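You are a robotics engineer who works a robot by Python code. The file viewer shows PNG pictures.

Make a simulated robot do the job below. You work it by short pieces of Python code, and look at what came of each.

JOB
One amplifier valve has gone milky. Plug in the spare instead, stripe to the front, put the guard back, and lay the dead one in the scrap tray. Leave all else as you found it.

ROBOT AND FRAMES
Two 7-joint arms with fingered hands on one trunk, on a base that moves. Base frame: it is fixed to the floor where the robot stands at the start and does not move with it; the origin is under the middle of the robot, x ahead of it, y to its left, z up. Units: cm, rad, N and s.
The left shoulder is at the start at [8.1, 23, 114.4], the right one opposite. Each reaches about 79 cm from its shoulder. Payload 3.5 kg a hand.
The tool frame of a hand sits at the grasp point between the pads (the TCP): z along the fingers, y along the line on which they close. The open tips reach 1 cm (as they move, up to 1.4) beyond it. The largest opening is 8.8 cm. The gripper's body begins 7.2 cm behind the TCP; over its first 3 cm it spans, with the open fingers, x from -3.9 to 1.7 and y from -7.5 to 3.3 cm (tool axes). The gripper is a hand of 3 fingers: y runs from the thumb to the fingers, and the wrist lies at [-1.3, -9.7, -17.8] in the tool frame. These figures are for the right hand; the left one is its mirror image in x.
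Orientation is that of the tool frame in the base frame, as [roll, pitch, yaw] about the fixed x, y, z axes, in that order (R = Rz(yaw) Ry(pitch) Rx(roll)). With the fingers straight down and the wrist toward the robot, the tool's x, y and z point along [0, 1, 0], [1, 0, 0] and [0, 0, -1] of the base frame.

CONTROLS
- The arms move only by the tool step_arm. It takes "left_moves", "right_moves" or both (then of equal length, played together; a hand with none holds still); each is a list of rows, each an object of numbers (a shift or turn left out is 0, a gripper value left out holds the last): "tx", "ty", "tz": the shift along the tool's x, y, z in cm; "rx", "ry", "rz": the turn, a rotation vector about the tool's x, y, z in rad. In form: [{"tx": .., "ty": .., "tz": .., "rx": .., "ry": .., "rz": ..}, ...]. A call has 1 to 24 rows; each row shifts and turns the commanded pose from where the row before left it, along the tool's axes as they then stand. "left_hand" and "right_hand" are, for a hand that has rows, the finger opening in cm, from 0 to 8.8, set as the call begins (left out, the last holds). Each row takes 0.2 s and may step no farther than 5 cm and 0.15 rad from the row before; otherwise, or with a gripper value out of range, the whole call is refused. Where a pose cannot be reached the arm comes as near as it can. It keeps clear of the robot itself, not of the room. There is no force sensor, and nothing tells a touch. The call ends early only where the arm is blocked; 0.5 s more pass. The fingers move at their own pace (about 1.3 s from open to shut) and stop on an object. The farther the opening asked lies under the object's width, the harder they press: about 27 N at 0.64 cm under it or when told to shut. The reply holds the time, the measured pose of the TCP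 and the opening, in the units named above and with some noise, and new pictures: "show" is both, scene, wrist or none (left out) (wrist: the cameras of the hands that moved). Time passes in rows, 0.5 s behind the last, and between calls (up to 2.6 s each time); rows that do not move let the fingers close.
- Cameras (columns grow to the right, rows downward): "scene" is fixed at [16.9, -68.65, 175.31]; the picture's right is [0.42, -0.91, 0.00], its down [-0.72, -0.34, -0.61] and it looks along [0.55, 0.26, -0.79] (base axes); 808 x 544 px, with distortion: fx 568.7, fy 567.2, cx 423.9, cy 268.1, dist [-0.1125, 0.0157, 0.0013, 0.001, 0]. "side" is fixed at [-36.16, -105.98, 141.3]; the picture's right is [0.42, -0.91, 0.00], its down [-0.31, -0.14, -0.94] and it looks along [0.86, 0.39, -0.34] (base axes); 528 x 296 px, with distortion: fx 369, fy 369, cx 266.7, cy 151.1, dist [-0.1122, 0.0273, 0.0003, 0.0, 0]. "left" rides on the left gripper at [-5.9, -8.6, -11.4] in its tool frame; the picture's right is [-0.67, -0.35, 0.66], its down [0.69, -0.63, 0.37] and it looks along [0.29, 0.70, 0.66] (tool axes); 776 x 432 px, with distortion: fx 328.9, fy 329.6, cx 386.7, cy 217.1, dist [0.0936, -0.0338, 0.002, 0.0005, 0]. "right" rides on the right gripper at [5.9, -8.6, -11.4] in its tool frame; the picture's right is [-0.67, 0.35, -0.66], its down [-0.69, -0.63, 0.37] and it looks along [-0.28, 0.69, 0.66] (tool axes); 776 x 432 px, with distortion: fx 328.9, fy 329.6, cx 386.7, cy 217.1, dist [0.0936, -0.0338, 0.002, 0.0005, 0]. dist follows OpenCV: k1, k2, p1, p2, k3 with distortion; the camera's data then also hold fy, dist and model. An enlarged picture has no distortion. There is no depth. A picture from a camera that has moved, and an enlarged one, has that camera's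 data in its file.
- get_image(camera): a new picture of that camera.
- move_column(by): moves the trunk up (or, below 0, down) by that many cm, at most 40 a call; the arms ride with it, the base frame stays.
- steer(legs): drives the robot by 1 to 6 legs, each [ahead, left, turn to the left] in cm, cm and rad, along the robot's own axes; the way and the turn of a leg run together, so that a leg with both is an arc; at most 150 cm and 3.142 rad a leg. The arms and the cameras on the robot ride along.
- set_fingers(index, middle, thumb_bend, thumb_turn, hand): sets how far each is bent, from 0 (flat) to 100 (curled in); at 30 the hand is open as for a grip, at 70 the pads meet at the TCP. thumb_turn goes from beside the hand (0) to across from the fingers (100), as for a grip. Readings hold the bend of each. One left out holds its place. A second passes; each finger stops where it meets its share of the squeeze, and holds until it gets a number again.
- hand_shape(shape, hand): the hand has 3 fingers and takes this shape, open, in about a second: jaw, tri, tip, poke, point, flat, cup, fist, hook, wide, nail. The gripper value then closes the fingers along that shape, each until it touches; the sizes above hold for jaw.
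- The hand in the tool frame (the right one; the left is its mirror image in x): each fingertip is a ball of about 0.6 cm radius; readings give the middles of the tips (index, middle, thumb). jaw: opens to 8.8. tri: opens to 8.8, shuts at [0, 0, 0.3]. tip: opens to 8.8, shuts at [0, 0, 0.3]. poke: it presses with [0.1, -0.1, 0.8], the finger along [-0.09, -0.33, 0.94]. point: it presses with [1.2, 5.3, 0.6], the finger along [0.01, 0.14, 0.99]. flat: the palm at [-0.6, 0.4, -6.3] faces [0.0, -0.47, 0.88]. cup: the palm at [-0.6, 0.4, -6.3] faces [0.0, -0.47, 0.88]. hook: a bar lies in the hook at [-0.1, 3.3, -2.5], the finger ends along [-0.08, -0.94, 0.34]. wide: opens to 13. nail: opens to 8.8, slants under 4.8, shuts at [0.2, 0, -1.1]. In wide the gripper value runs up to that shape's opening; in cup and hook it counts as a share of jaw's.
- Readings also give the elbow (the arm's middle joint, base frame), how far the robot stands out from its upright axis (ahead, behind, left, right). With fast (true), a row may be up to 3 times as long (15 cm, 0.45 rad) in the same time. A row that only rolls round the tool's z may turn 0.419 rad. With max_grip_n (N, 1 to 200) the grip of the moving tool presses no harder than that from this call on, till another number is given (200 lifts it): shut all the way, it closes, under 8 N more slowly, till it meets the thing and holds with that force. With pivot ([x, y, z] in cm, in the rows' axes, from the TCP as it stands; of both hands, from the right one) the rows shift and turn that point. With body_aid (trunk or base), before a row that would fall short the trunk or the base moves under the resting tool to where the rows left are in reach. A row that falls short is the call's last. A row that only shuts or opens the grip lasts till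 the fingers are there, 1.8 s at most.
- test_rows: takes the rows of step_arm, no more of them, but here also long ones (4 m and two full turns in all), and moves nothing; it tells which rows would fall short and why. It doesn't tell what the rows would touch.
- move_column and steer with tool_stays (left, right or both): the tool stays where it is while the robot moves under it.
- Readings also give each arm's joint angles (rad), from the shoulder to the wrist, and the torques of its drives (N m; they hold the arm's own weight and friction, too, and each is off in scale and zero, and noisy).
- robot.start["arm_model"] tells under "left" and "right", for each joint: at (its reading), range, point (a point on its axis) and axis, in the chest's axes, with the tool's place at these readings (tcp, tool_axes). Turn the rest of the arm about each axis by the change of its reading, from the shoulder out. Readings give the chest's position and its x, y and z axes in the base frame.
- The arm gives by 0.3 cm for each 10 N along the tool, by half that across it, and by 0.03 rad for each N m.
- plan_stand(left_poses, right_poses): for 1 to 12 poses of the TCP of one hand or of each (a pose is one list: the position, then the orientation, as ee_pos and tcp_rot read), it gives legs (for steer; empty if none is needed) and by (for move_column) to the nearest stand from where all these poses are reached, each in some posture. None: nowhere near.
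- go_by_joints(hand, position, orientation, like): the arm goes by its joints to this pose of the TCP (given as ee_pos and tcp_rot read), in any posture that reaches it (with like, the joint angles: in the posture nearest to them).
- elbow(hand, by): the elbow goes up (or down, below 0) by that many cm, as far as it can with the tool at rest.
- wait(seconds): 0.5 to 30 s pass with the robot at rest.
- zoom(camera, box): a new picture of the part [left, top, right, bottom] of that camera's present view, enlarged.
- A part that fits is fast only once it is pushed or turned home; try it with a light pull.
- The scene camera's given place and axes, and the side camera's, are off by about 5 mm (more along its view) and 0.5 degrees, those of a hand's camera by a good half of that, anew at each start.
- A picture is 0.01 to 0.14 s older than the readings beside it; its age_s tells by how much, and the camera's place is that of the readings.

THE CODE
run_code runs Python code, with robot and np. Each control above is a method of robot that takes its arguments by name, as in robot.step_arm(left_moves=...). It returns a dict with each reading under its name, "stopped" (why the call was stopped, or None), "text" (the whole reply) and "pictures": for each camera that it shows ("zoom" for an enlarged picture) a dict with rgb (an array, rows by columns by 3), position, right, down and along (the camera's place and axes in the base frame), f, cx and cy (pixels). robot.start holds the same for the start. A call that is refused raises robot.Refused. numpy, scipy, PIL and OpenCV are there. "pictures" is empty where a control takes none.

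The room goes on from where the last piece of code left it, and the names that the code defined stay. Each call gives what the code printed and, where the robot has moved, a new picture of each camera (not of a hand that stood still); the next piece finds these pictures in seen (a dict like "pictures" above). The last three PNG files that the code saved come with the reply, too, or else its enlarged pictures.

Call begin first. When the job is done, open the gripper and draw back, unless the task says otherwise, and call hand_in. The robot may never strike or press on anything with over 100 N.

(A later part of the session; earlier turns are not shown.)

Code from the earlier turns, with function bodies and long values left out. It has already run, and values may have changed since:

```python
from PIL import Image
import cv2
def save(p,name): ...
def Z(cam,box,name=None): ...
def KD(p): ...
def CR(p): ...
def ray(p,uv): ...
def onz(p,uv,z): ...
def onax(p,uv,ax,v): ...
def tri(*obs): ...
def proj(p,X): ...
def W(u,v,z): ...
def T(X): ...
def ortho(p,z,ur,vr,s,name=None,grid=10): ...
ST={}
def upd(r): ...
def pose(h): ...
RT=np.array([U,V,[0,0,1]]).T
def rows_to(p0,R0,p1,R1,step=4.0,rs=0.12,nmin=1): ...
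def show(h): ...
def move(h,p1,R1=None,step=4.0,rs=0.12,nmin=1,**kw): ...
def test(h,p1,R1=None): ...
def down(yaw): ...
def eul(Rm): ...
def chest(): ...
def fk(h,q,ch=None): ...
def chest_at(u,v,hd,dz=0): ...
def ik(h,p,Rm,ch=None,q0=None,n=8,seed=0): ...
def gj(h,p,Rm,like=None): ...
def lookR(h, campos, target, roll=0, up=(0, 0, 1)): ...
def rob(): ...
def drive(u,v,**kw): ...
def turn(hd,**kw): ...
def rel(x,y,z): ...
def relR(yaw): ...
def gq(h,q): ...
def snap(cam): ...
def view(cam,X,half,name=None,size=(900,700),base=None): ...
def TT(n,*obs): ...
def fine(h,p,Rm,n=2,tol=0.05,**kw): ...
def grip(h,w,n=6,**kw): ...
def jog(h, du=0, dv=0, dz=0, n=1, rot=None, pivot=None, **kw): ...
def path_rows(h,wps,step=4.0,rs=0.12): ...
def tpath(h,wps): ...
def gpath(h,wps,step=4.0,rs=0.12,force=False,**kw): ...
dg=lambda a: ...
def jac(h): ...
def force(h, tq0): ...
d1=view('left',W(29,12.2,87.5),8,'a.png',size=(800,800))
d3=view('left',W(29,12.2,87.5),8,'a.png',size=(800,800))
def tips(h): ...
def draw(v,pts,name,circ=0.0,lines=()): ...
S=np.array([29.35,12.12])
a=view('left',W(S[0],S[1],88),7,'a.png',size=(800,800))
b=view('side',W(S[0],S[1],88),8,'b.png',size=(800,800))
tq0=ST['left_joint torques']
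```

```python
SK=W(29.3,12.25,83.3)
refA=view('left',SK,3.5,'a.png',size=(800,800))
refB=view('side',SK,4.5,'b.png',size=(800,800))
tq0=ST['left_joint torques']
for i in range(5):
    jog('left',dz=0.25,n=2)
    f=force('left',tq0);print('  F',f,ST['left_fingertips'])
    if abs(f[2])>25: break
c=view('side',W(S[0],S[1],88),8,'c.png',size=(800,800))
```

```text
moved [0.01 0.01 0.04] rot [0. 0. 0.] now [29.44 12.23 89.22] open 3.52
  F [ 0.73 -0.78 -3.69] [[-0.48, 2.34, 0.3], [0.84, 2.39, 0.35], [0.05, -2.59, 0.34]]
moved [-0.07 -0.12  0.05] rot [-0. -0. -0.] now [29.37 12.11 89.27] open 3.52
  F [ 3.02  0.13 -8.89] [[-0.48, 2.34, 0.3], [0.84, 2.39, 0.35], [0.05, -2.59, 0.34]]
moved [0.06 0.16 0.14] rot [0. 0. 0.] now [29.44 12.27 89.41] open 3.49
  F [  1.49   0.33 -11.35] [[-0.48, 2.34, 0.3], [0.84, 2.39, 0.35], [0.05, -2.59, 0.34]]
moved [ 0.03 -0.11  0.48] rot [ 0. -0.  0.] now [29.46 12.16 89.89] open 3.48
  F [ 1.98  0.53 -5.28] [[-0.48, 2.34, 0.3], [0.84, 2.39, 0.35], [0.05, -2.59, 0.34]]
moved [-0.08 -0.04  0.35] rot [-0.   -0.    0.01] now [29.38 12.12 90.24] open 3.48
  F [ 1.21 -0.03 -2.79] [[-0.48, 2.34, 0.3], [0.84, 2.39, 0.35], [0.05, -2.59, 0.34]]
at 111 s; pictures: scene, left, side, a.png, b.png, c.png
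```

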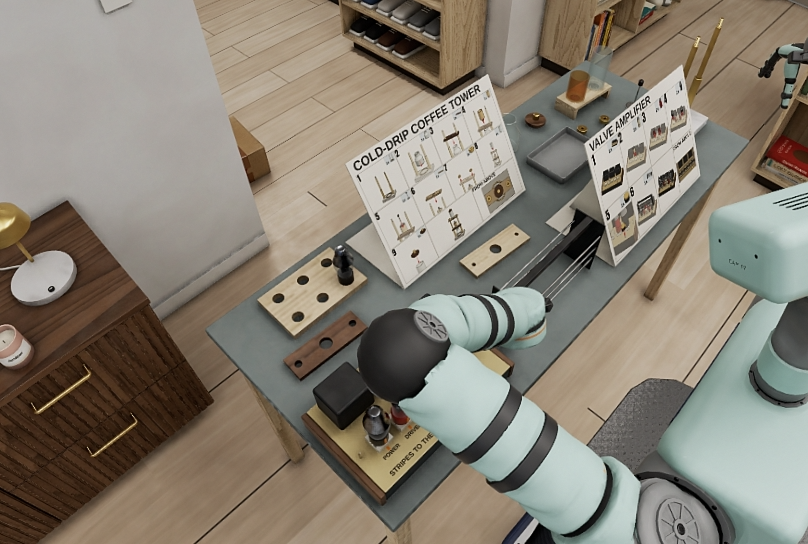

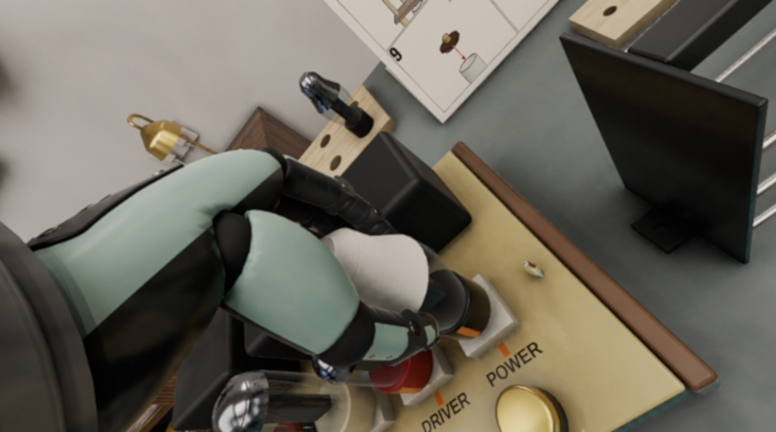

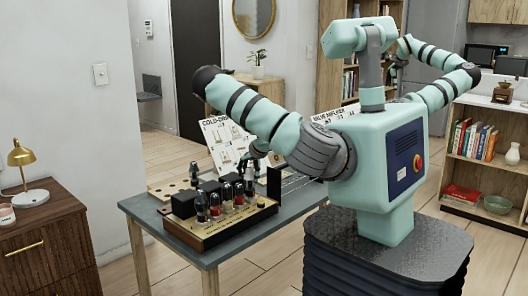

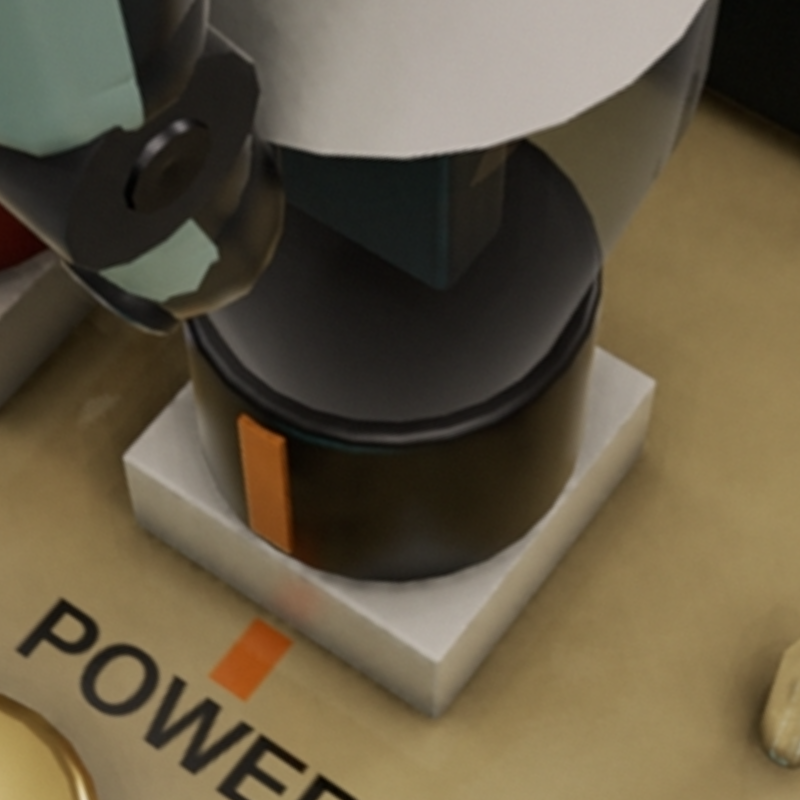

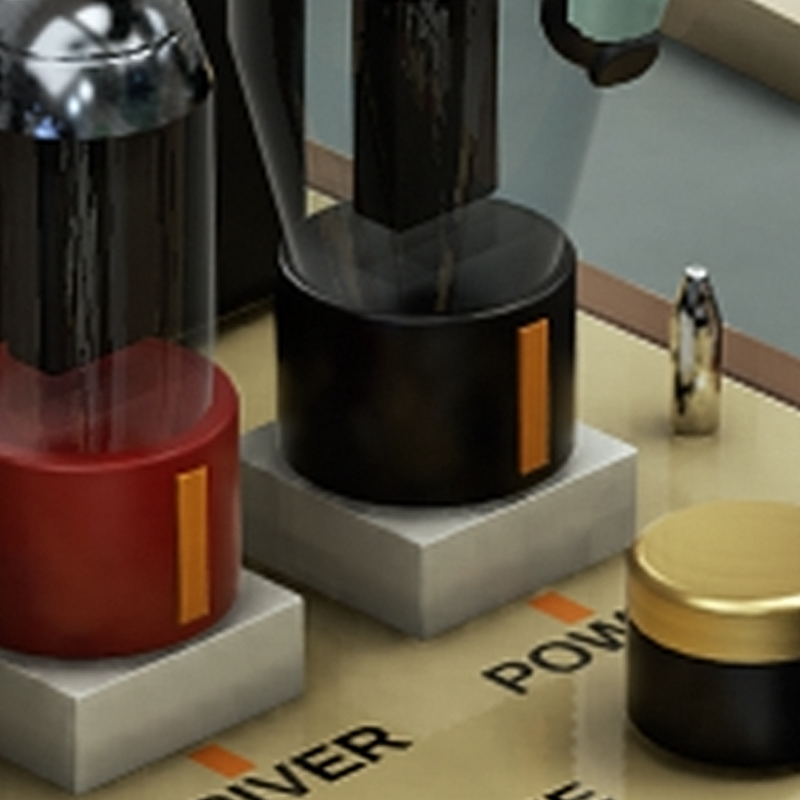

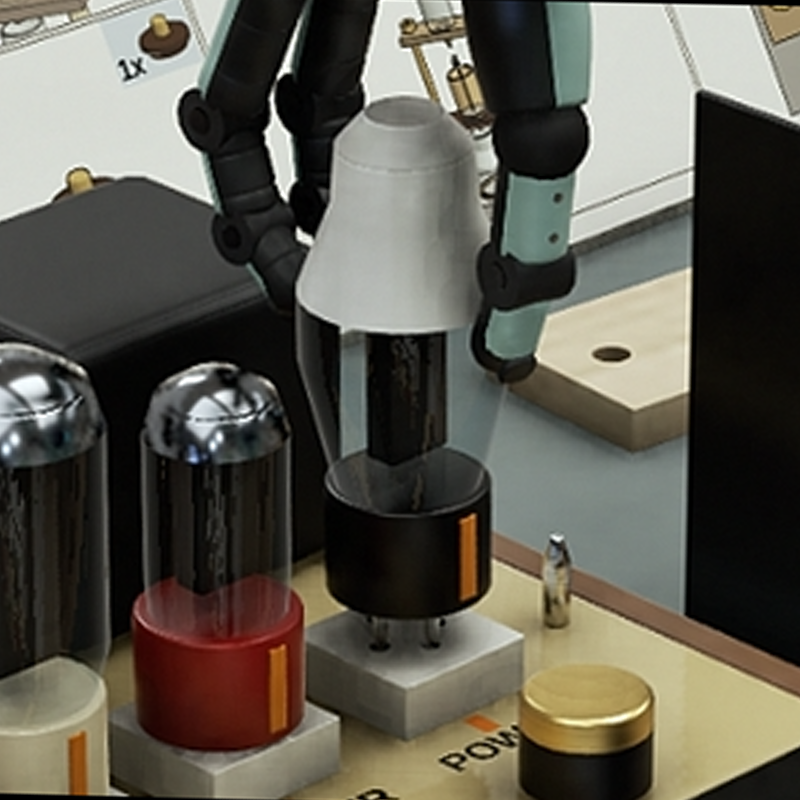

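```python
jog('left',dz=0.6,n=3)
P1=pose('left')
upA=view('left',SK,3.5,'a.png',size=(800,800))
upB=view('side',SK,4.5,'b.png',size=(800,800))
jog('left',dz=4,n=6)
upC=view('left',W(29.3,12.25,82.7),3.5,'c.png',size=(800,800))
```

```text
moved [ 0.02 -0.    0.55] rot [ 0.    0.   -0.01] now [29.4  12.12 90.79] open 3.48
moved [-0.04  0.13  4.17] rot [0. 0. 0.] now [29.36 12.25 94.96] open 3.5
at 114 s; pictures: scene, left, side, a.png, b.png, c.png
```

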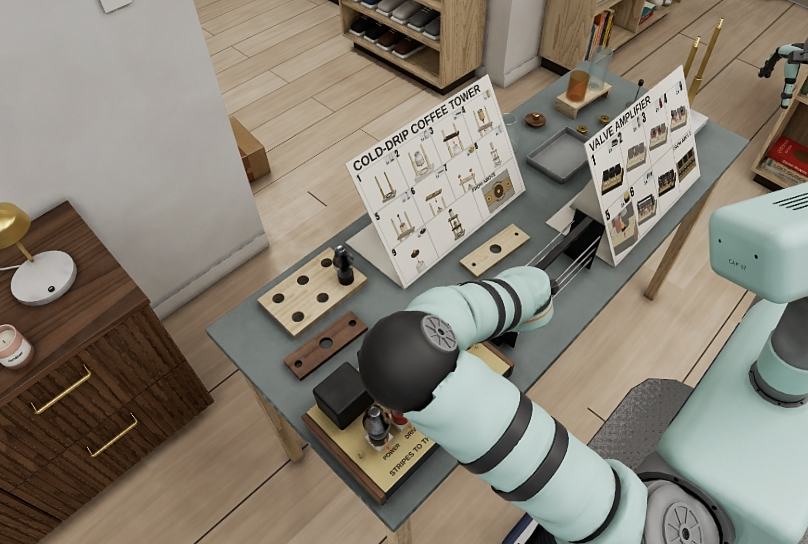

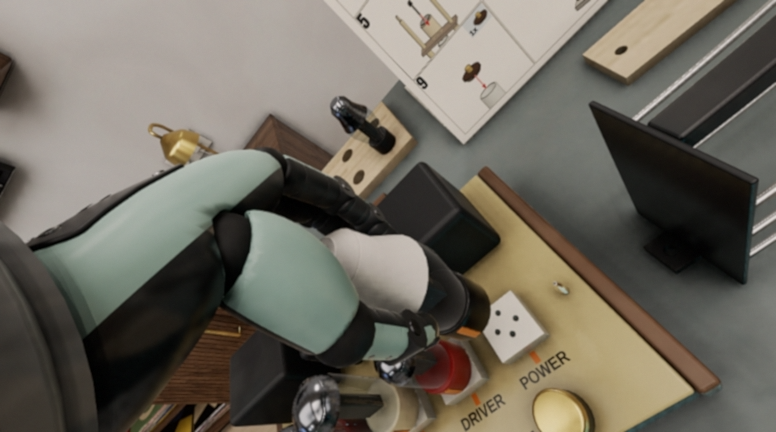

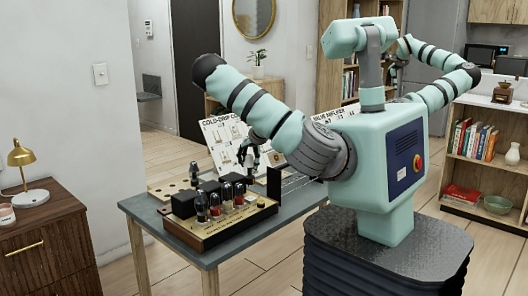

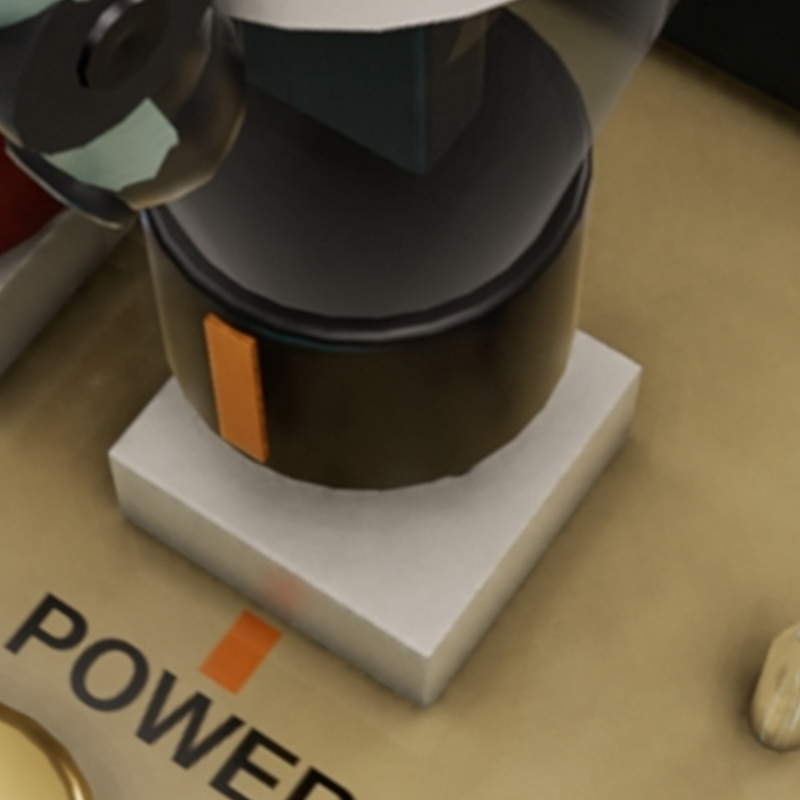

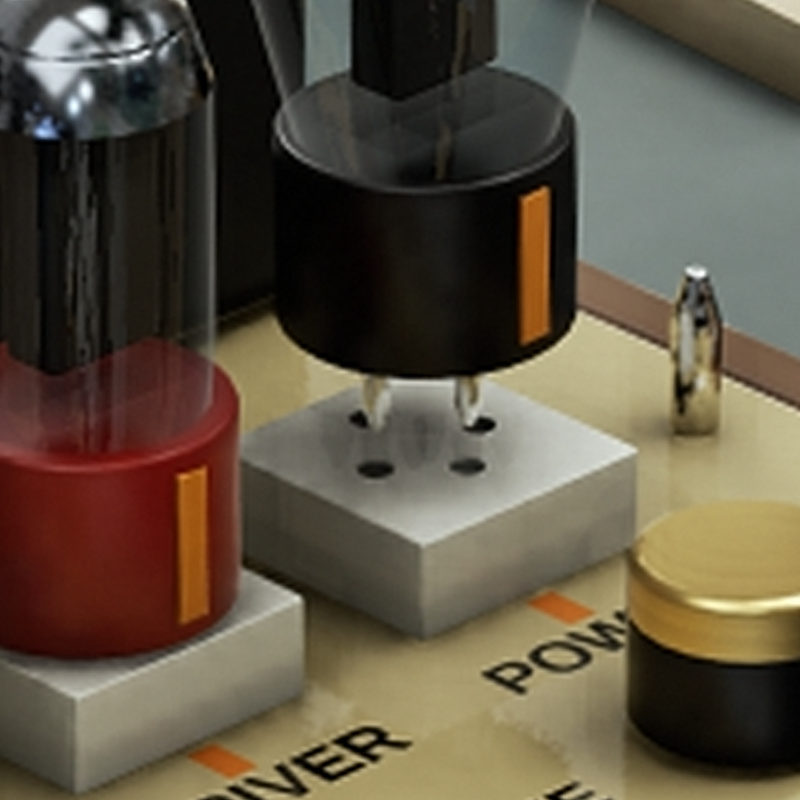

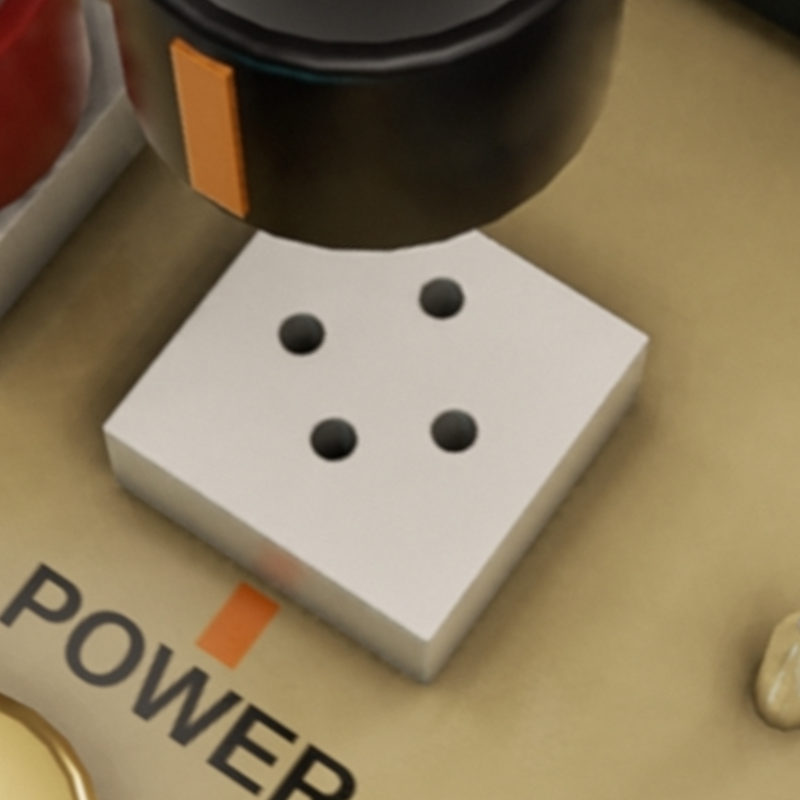

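```python
holes=[T(onz(upC,uv,82.62)) for uv in [(333,439),(454,430),(441,298),(301,333)]]
print(holes,[T(onz(upC,uv,82.62)) for uv in [(105,429),(427,641),(648,339)]])
gpath('left',[(W(29.4,12.2,102),dg(90)),(W(26,22,102),dg(90))],step=2)
drive(35,-27)
gpath('left',[(W(17,36,99),dg(90))],step=2)
k1=view('left',W(22,45,80),13,'a.png')
```

```text
[array([29.01, 11.64, 82.62]), array([29.83, 12.31, 82.62]), array([29.01, 13.3 , 82.62]), array([28.19, 12.31, 82.62])] [array([27.32, 10.58, 82.62]), array([30.74, 10.58, 82.62]), array([30.75, 14.02, 82.62])]
every row is in reach
err [-0.05 -0.09 -0.11] [-0. -0.  0.]
left T [ 25.95  21.91 101.89] x [-1. -0. -0.] y [-0.  1. -0.] z [ 0. -0. -1.] open 3.46 q [2.26, 0.937, -1.943, 1.859, -2.077, 1.138, -1.96] elbow [  1.15  -1.71 130.38]
[6.480288741786349, 0.008765011903614835, 0.0] -> [ 35.5  -26.79   1.57]
every row is in reach
err [ 0.12 -0.13  0.08] [-0. -0.  0.]
left T [17.12 35.87 99.08] x [-1. -0. -0.] y [-0.  1. -0.] z [ 0. -0. -1.] open 3.54 q [2.094, 1.023, -1.967, 1.606, -1.986, 0.953, -2.236] elbow [ -2.16   5.52 126.52]
at 120 s; pictures: scene, right, left, side, a.png
```

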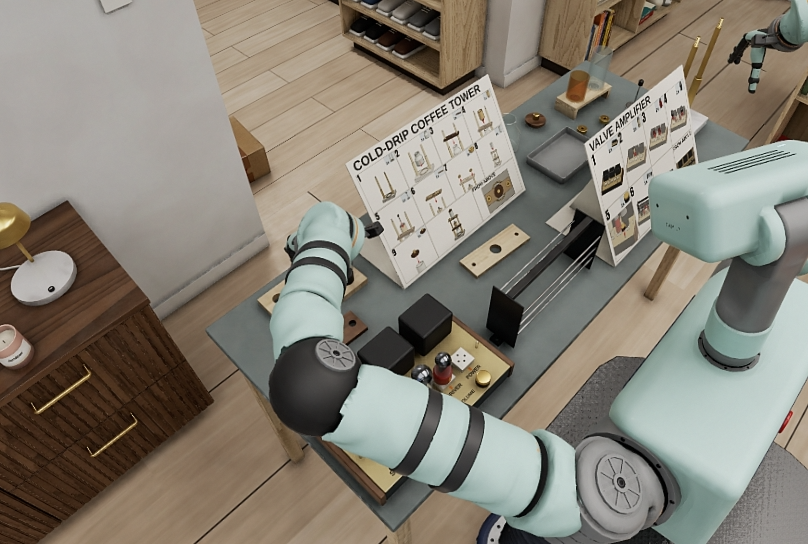

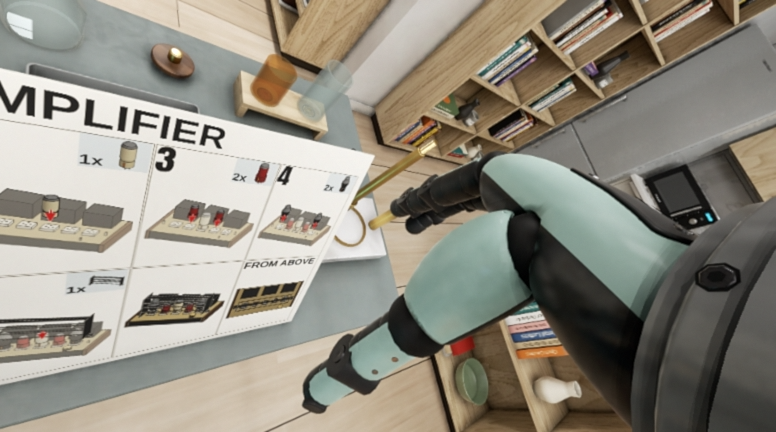

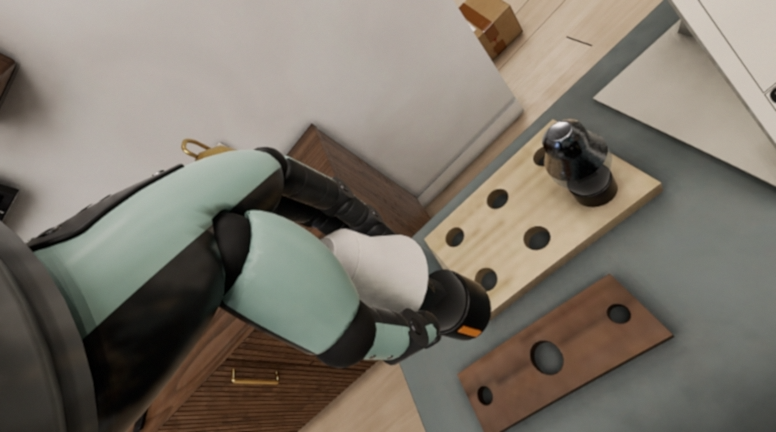

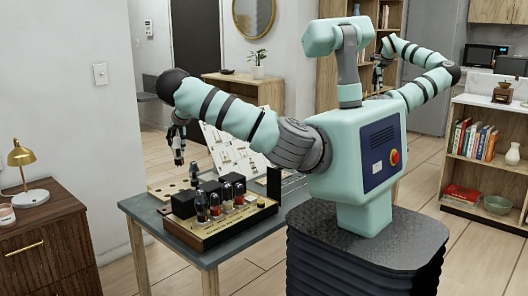

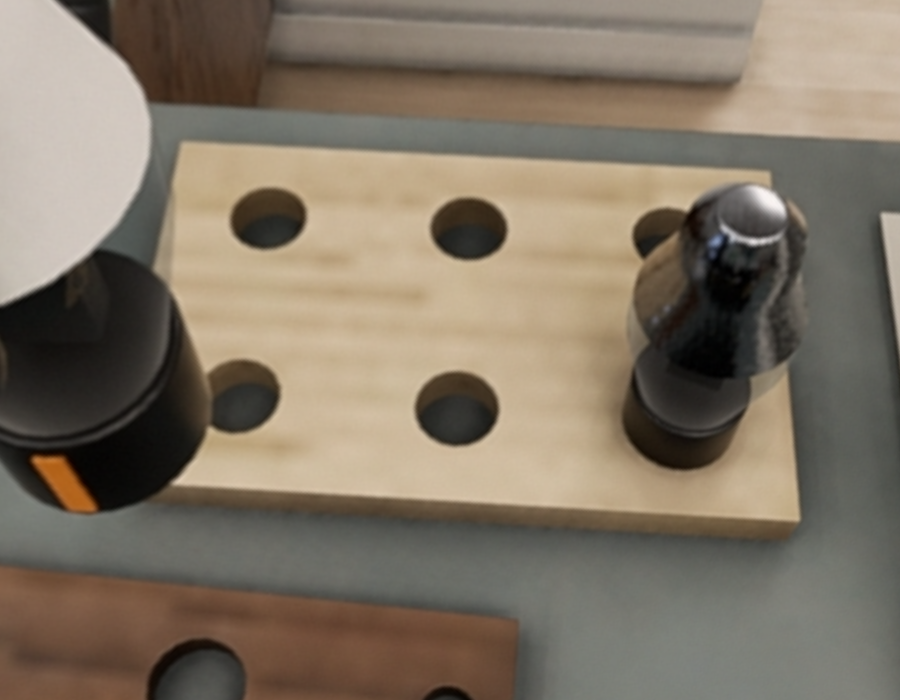

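```python
k1s=view('side',W(22,45,80),13,'b.png')
print([T(onz(k1,uv,77.5)) for uv in [(240,396),(457,408),(268,218),(469,229),(799,521)]])
gpath('left',[(W(16.2,44.5,91),dg(90))],step=2)
k2=view('left',W(22,45,80),13,'a.png')
```

```text
[array([15.6 , 44.42, 77.5 ]), array([22.25, 44.42, 77.5 ]), array([15.54, 51.13, 77.5 ]), array([22.25, 51.1 , 77.5 ]), array([32.34, 41.37, 77.5 ])]
every row is in reach
err [-0.07 -0.02 -0.07] [0. 0. 0.]
left T [16.13 44.48 90.93] x [-1. -0.  0.] y [-0.  1.  0.] z [-0.  0. -1.] open 3.54 q [1.826, 0.766, -1.897, 1.073, -1.829, 0.805, -2.487] elbow [  3.15  10.28 118.12]
at 121 s; pictures: scene, left, side, b.png, a.png
```

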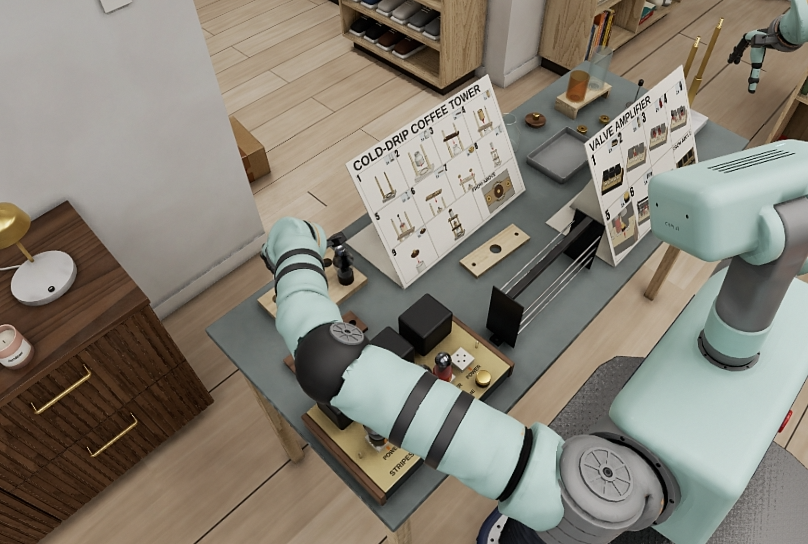

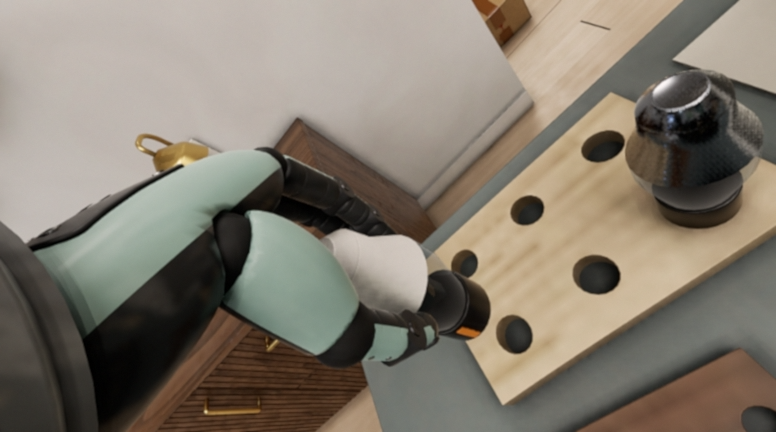

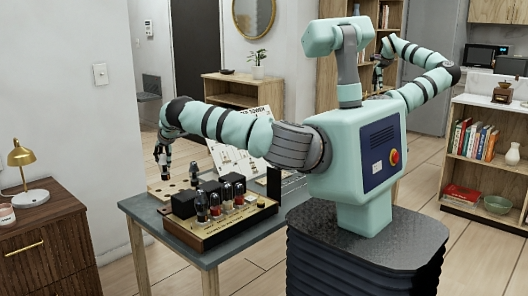

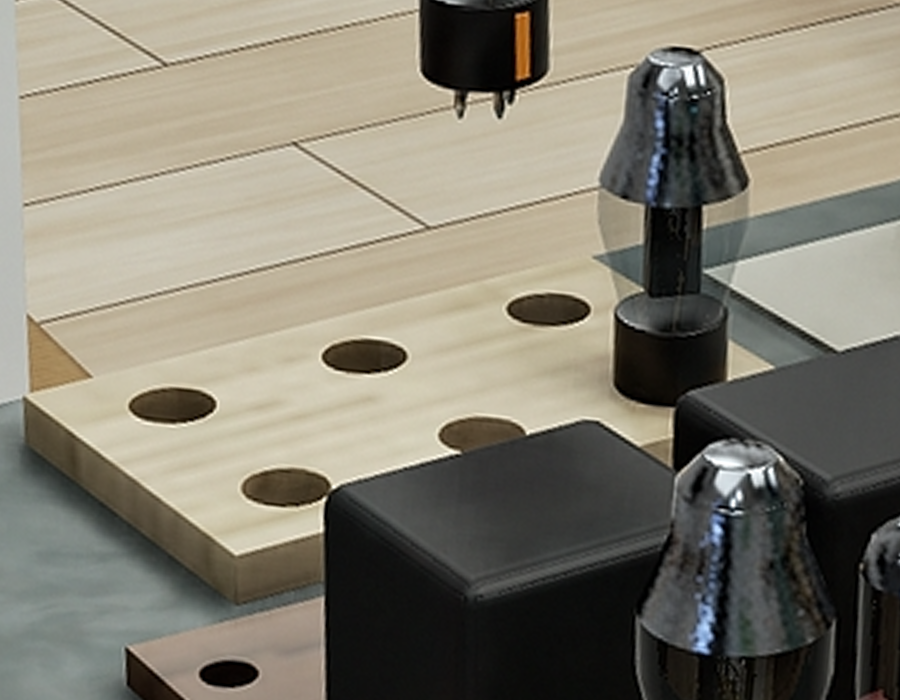

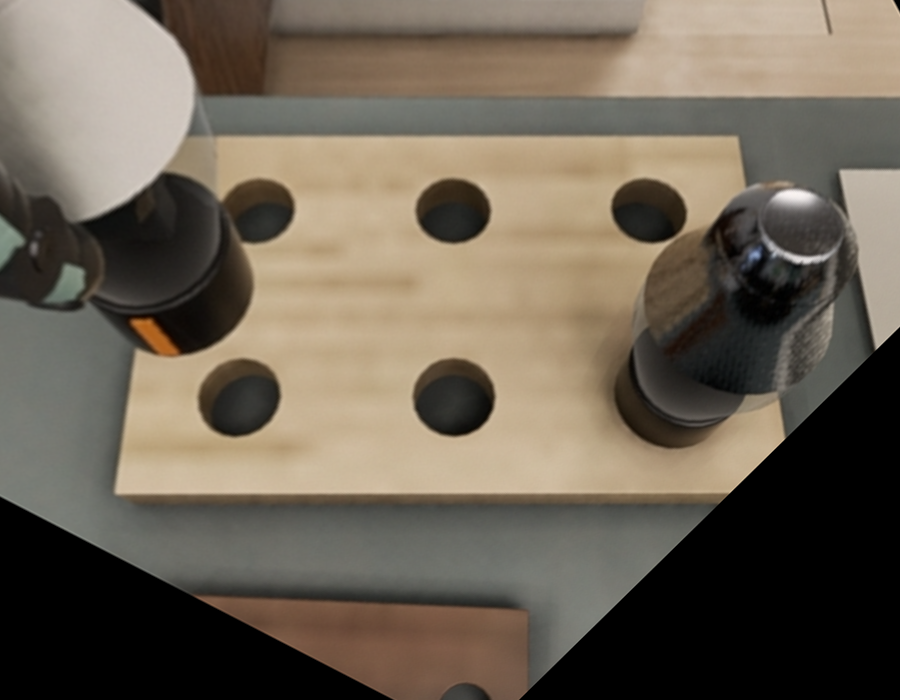

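```python
TT('h FL',(k1,(240,396)),(k2,(239,397)))
TT('h FM',(k1,(457,408)),(k2,(454,397)))
TT('h BM',(k1,(469,229)),(k2,(453,210)))
TT('h FL s',(k1s,(286,487)),(k2,(239,397)))
TT('h BM s',(k1s,(364,356)),(k2,(453,210)))
TT('spare top',(k1,(752,213)),(k2,(801,226)))
TT('spare top s',(k1s,(672,57)),(k2,(801,226)))
cs=[onz(refA,uv,82.62) for uv in [(123,459),(440,661),(656,382)]]
ctr=(cs[0]+cs[2])/2;print([T(c) for c in cs],T(ctr),T(refA['tool'][0]))
footD=refA['tool'][1].T@(ctr-refA['tool'][0]);print('foot in tool',footD)
def circle(c,Rm,r,n=48):
    a=np.linspace(0,2*np.pi,n+1);return c+r*(np.cos(a)[:,None]*Rm[:,0]+np.sin(a)[:,None]*Rm[:,1])
def valve_lines(foot,Rv):
    # Rv: columns u,v,z of the valve (stripe toward -v)
    L=[circle(foot+Rv[:,2]*h,Rv,r) for h,r in [(0,1.62),(2.2,1.62),(6.5,2.16),(10.55,.8)]]
    L.append(np.array([foot+Rv@[x,-1.66,z] for x,z in [(-.2,.25),(.2,.25),(.2,2.0),(-.2,2.0),(-.2,.25)]]))
    for x,y in [(0,-.66),(.82,0),(0,1.0),(-.82,0)]: L.append(np.array([foot+Rv@[x,y,0],foot+Rv@[x,y,-1.1]]))
    return L
draw(refA,[],'a.png',lines=valve_lines(ctr,RT))
RvD=refA['tool'][1].T@RT
p,Rm=k2['tool'];draw(k2,[],'b.png',lines=valve_lines(p+Rm@footD,Rm@RvD))
```

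```text
h FL [15.58 44.26 77.88] [0.11 0.11]
h FM [22.19 44.45 77.42] [0.06 0.06]
h BM [22.17 51.95 76.29] [0.05 0.05]
h FL s [15.66 44.13 77.72] [0.29 0.29]
h BM s [22.32 50.86 77.63] [0.29 0.29]
spare top [28.94 44.45 87.96] [0. 0.]
spare top s [29.14 44.52 87.74] [0.11 0.11]
[array([27.4 , 10.64, 82.62]), array([30.85, 10.67, 82.62]), array([30.85, 14.1 , 82.62])] [29.13 12.37 82.62] [29.43 12.22 89.18]
foot in tool [0.33 0.18 6.56]
at 121 s; pictures: a.png, b.png
```

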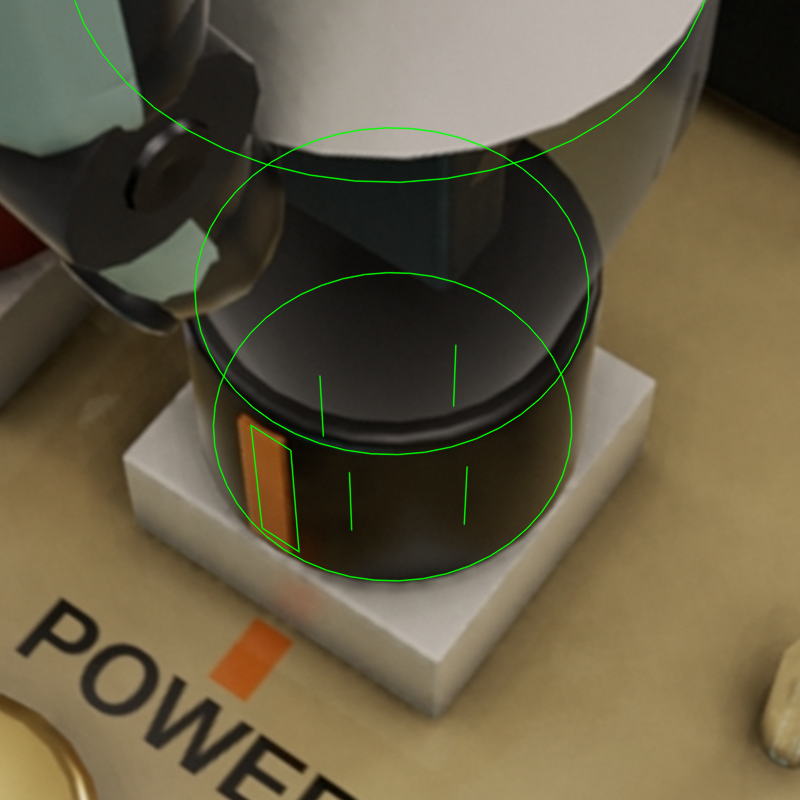

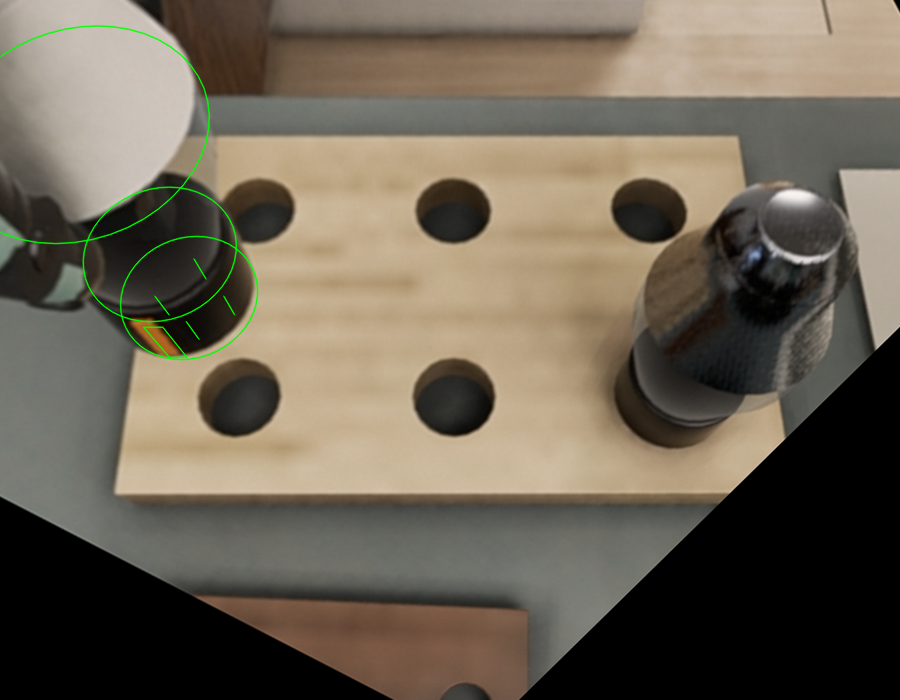

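```python
def valve_lines(foot,Rv):
    L=[circle(foot+Rv[:,2]*h,Rv,r) for h,r in [(0.1,1.68),(2.4,1.70),(6.8,2.14),(10.55,.8)]]
    L.append(np.array([foot+Rv@[x,-1.76,z] for x,z in [(-.2,.25),(.2,.25),(.2,2.15),(-.2,2.15),(-.2,.25)]]))
    for x,y in [(0,-.66),(.82,0),(0,1.0),(-.82,0)]: L.append(np.array([foot+Rv@[x,y,0],foot+Rv@[x,y,-1.1]]))
    return L
H1=onz(k2,(239,397),77.45);print(T(H1))
fD=footD+np.array([0.08,-0.03,0])
tgt=H1+RT@[0,-0.12,1.6]-dg(90)@fD
gpath('left',[(tgt+[0,0,2],dg(90)),(tgt,dg(90))],step=1)
fine('left',tgt,dg(90),n=1,tol=0.1)
a=view('left',H1+[0,0,1],4.5,None,size=(800,800));p,Rm=a['tool']
draw(a,[],'a.png',lines=valve_lines(p+Rm@fD,Rm@RvD)+[circle(H1,RT,1.25)])
b=view('side',H1+[0,0,1],4.5,'b.png',size=(800,800))
```

```text
[15.36 44.44 77.45]
every row is in reach
err [ 0.01 -0.07 -0.08] [0. 0. 0.]
left T [15.78 44.1  85.53] x [-1. -0.  0.] y [-0.  1.  0.] z [-0.  0. -1.] open 3.54 q [1.735, 0.73, -1.913, 1.051, -1.899, 0.714, -2.381] elbow [  3.12  10.16 115.05]
err [-0.02  0.11  0.01] rot [-0.01  0.   -0.01]
at 123 s; pictures: scene, left, side, a.png, b.png
```

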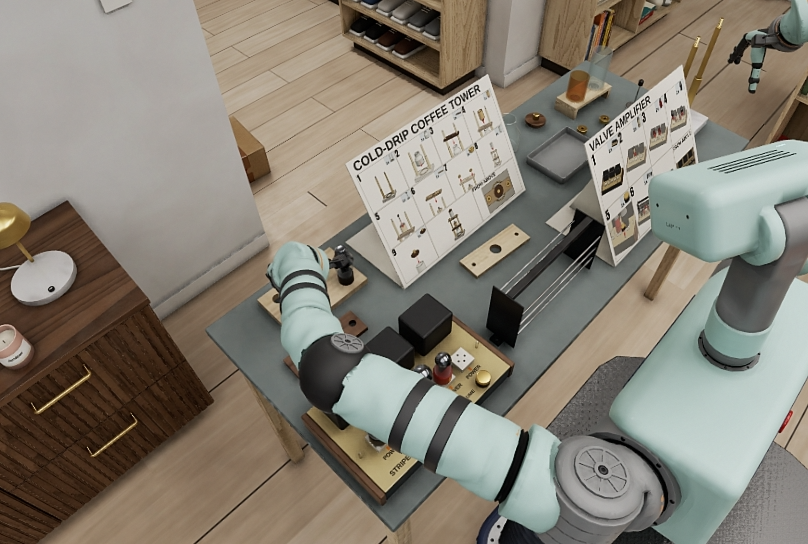

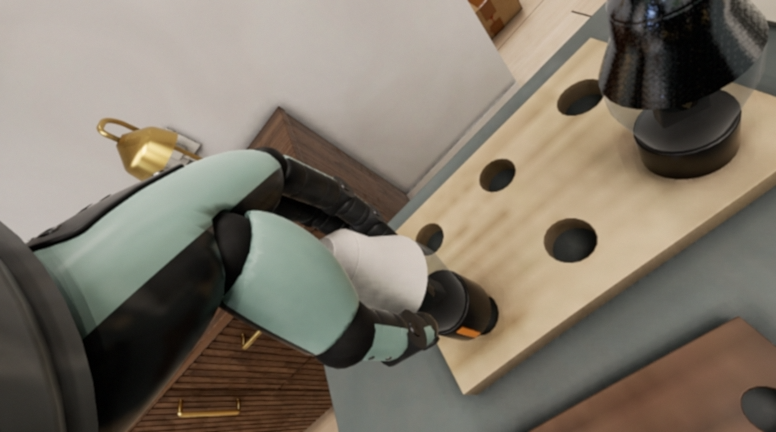

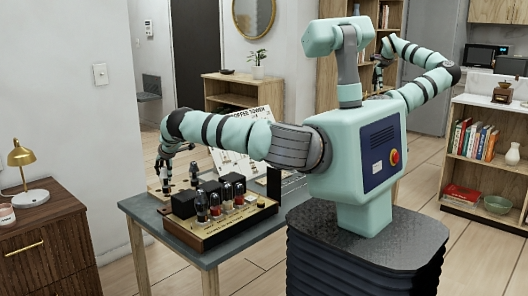

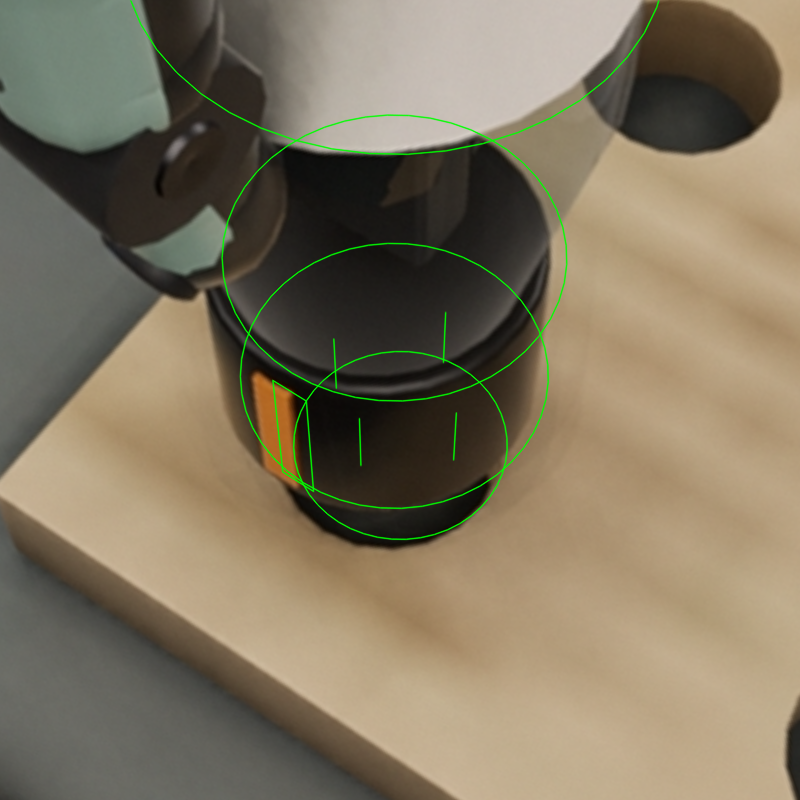

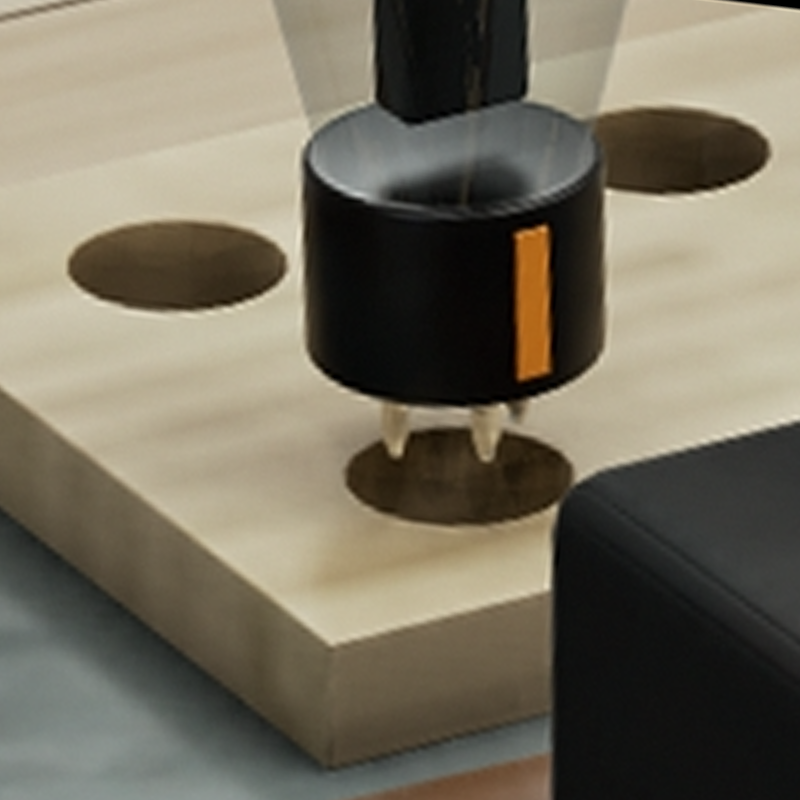

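```python
jog('left',du=0.08,dv=-0.12,dz=-0.3,n=2)
tq0=ST['left_joint torques']
for i in range(6):
    jog('left',dz=-0.3 if i<3 else -0.2,n=2)
    f=force('left',tq0);print('  F',f)
    if f[2]>4.5: break
a=view('left',H1+[0,0,1],4.5,'a.png',size=(800,800))
b=view('side',H1+[0,0,1],4.5,'b.png',size=(800,800))
```

```text
moved [ 0.15 -0.22 -0.3 ] rot [ 0. -0.  0.] now [15.87 44.04 85.32] open 3.54
moved [-0.18  0.13 -0.34] rot [-0.  0. -0.] now [15.69 44.17 84.98] open 3.54
  F [ 0.23 -0.91 -0.47]
moved [ 0.02  0.08 -0.28] rot [ 0. -0.  0.] now [15.7  44.25 84.7 ] open 3.54
  F [ 0.77 -1.44  0.01]
moved [ 0.08 -0.16 -0.2 ] rot [0. 0. 0.] now [15.78 44.09 84.5 ] open 3.45
  F [ 1.29 -0.07 -0.34]
moved [-0.05  0.17 -0.25] rot [-0.  0. -0.] now [15.73 44.26 84.25] open 3.52
  F [ 1.25  1.88 -2.15]
moved [ 0.19 -0.03 -0.05] rot [ 0. -0.  0.] now [15.92 44.23 84.2 ] open 3.52
  F [ 1.23  3.72 -3.14]
moved [-0.16 -0.06 -0.13] rot [0. 0. 0.] now [15.76 44.17 84.07] open 3.51
  F [ 0.6   0.53 -0.04]
at 129 s; pictures: scene, left, side, a.png, b.png
```

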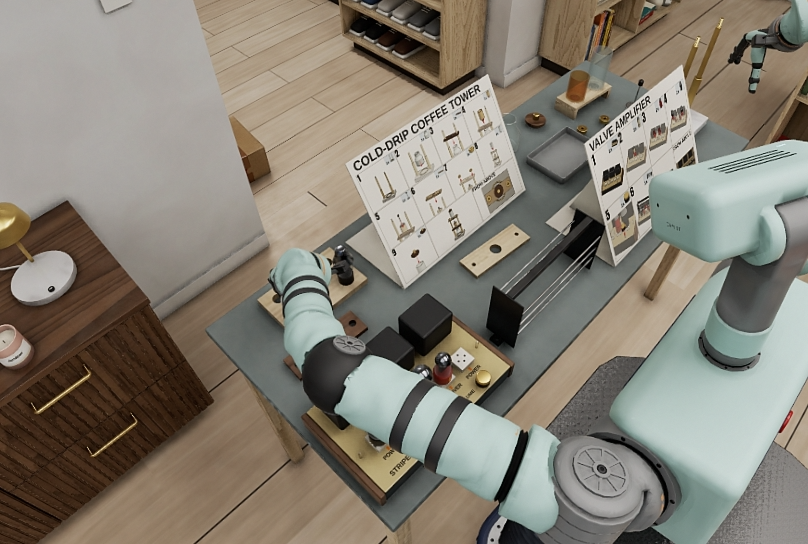

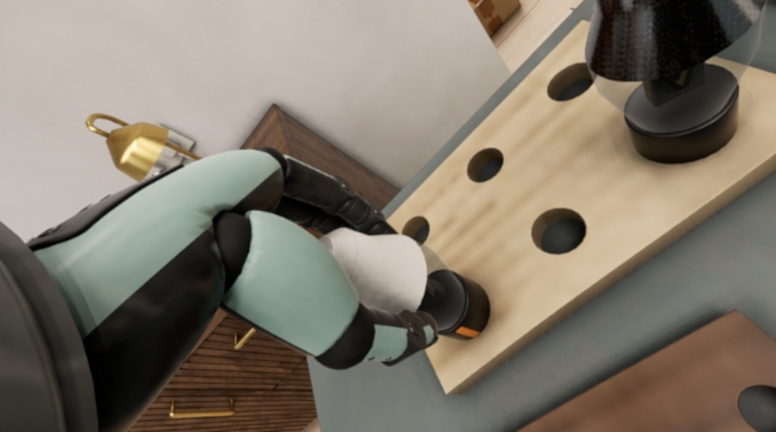

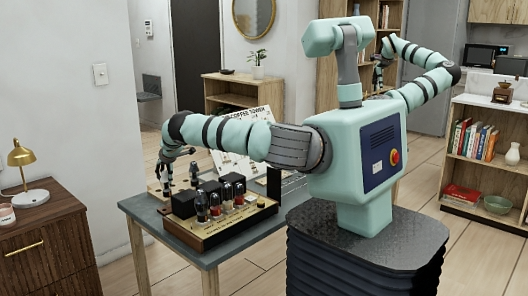

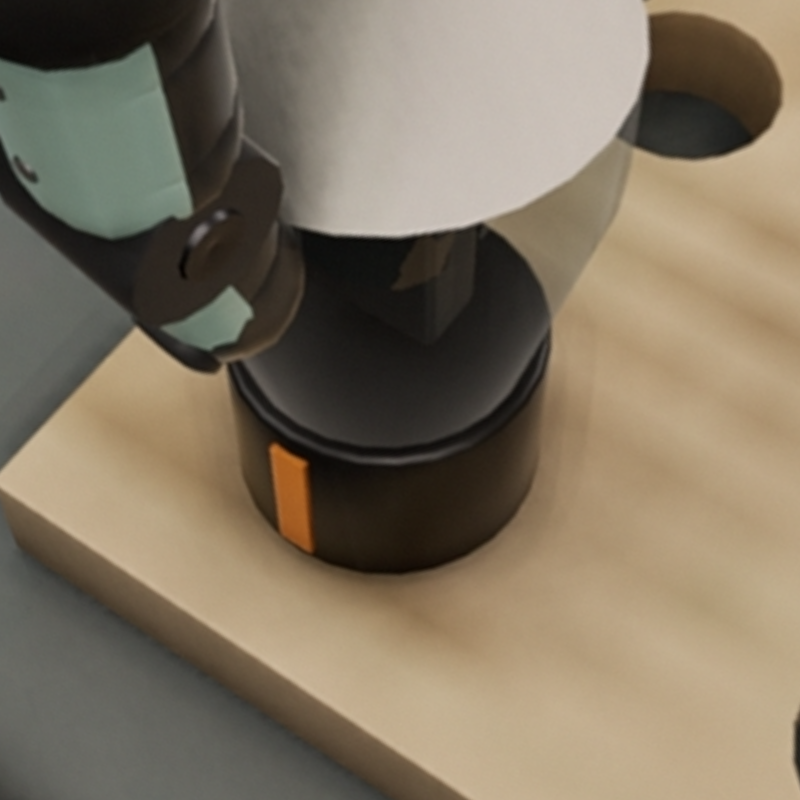

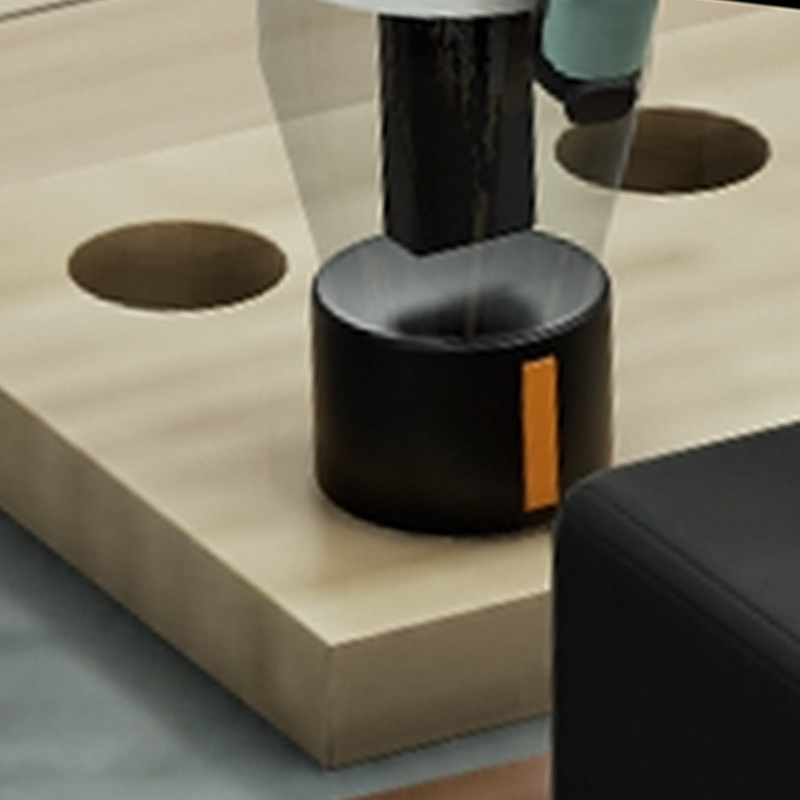

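```python
jog('left',dz=-0.12,n=2);print(force('left',tq0))
PK=pose('left')
grip('left',5.8,6)
b=view('side',H1+[0,0,5],8,'b.png',size=(800,800))
gpath('left',[(PK[0]+[0,0,8],PK[1])],step=1.2)
k3=view('left',W(22,45,82),13,'a.png')
```

```text
moved [ 0.04  0.03 -0.03] rot [0. 0. 0.] now [15.8  44.2  84.04] open 3.52
[ 0.17 -2.69  3.58]
opening 5.63 tips [[-0.63, 3.52, 0.34], [1.06, 3.48, 0.25], [0.0, -3.55, 0.16]] bend [44.0, 44.0, 45.0, 99.0]
every row is in reach
err [ 0.02 -0.15 -0.06] [0. 0. 0.]
left T [15.82 44.05 91.98] x [-1.    0.01 -0.  ] y [ 0.01  1.   -0.01] z [ 0.   -0.01 -1.  ] open 5.63 q [1.841, 0.794, -1.888, 1.101, -1.819, 0.82, -2.513] elbow [  2.46   9.72 119.09]
at 133 s; pictures: scene, left, side, b.png, a.png
```

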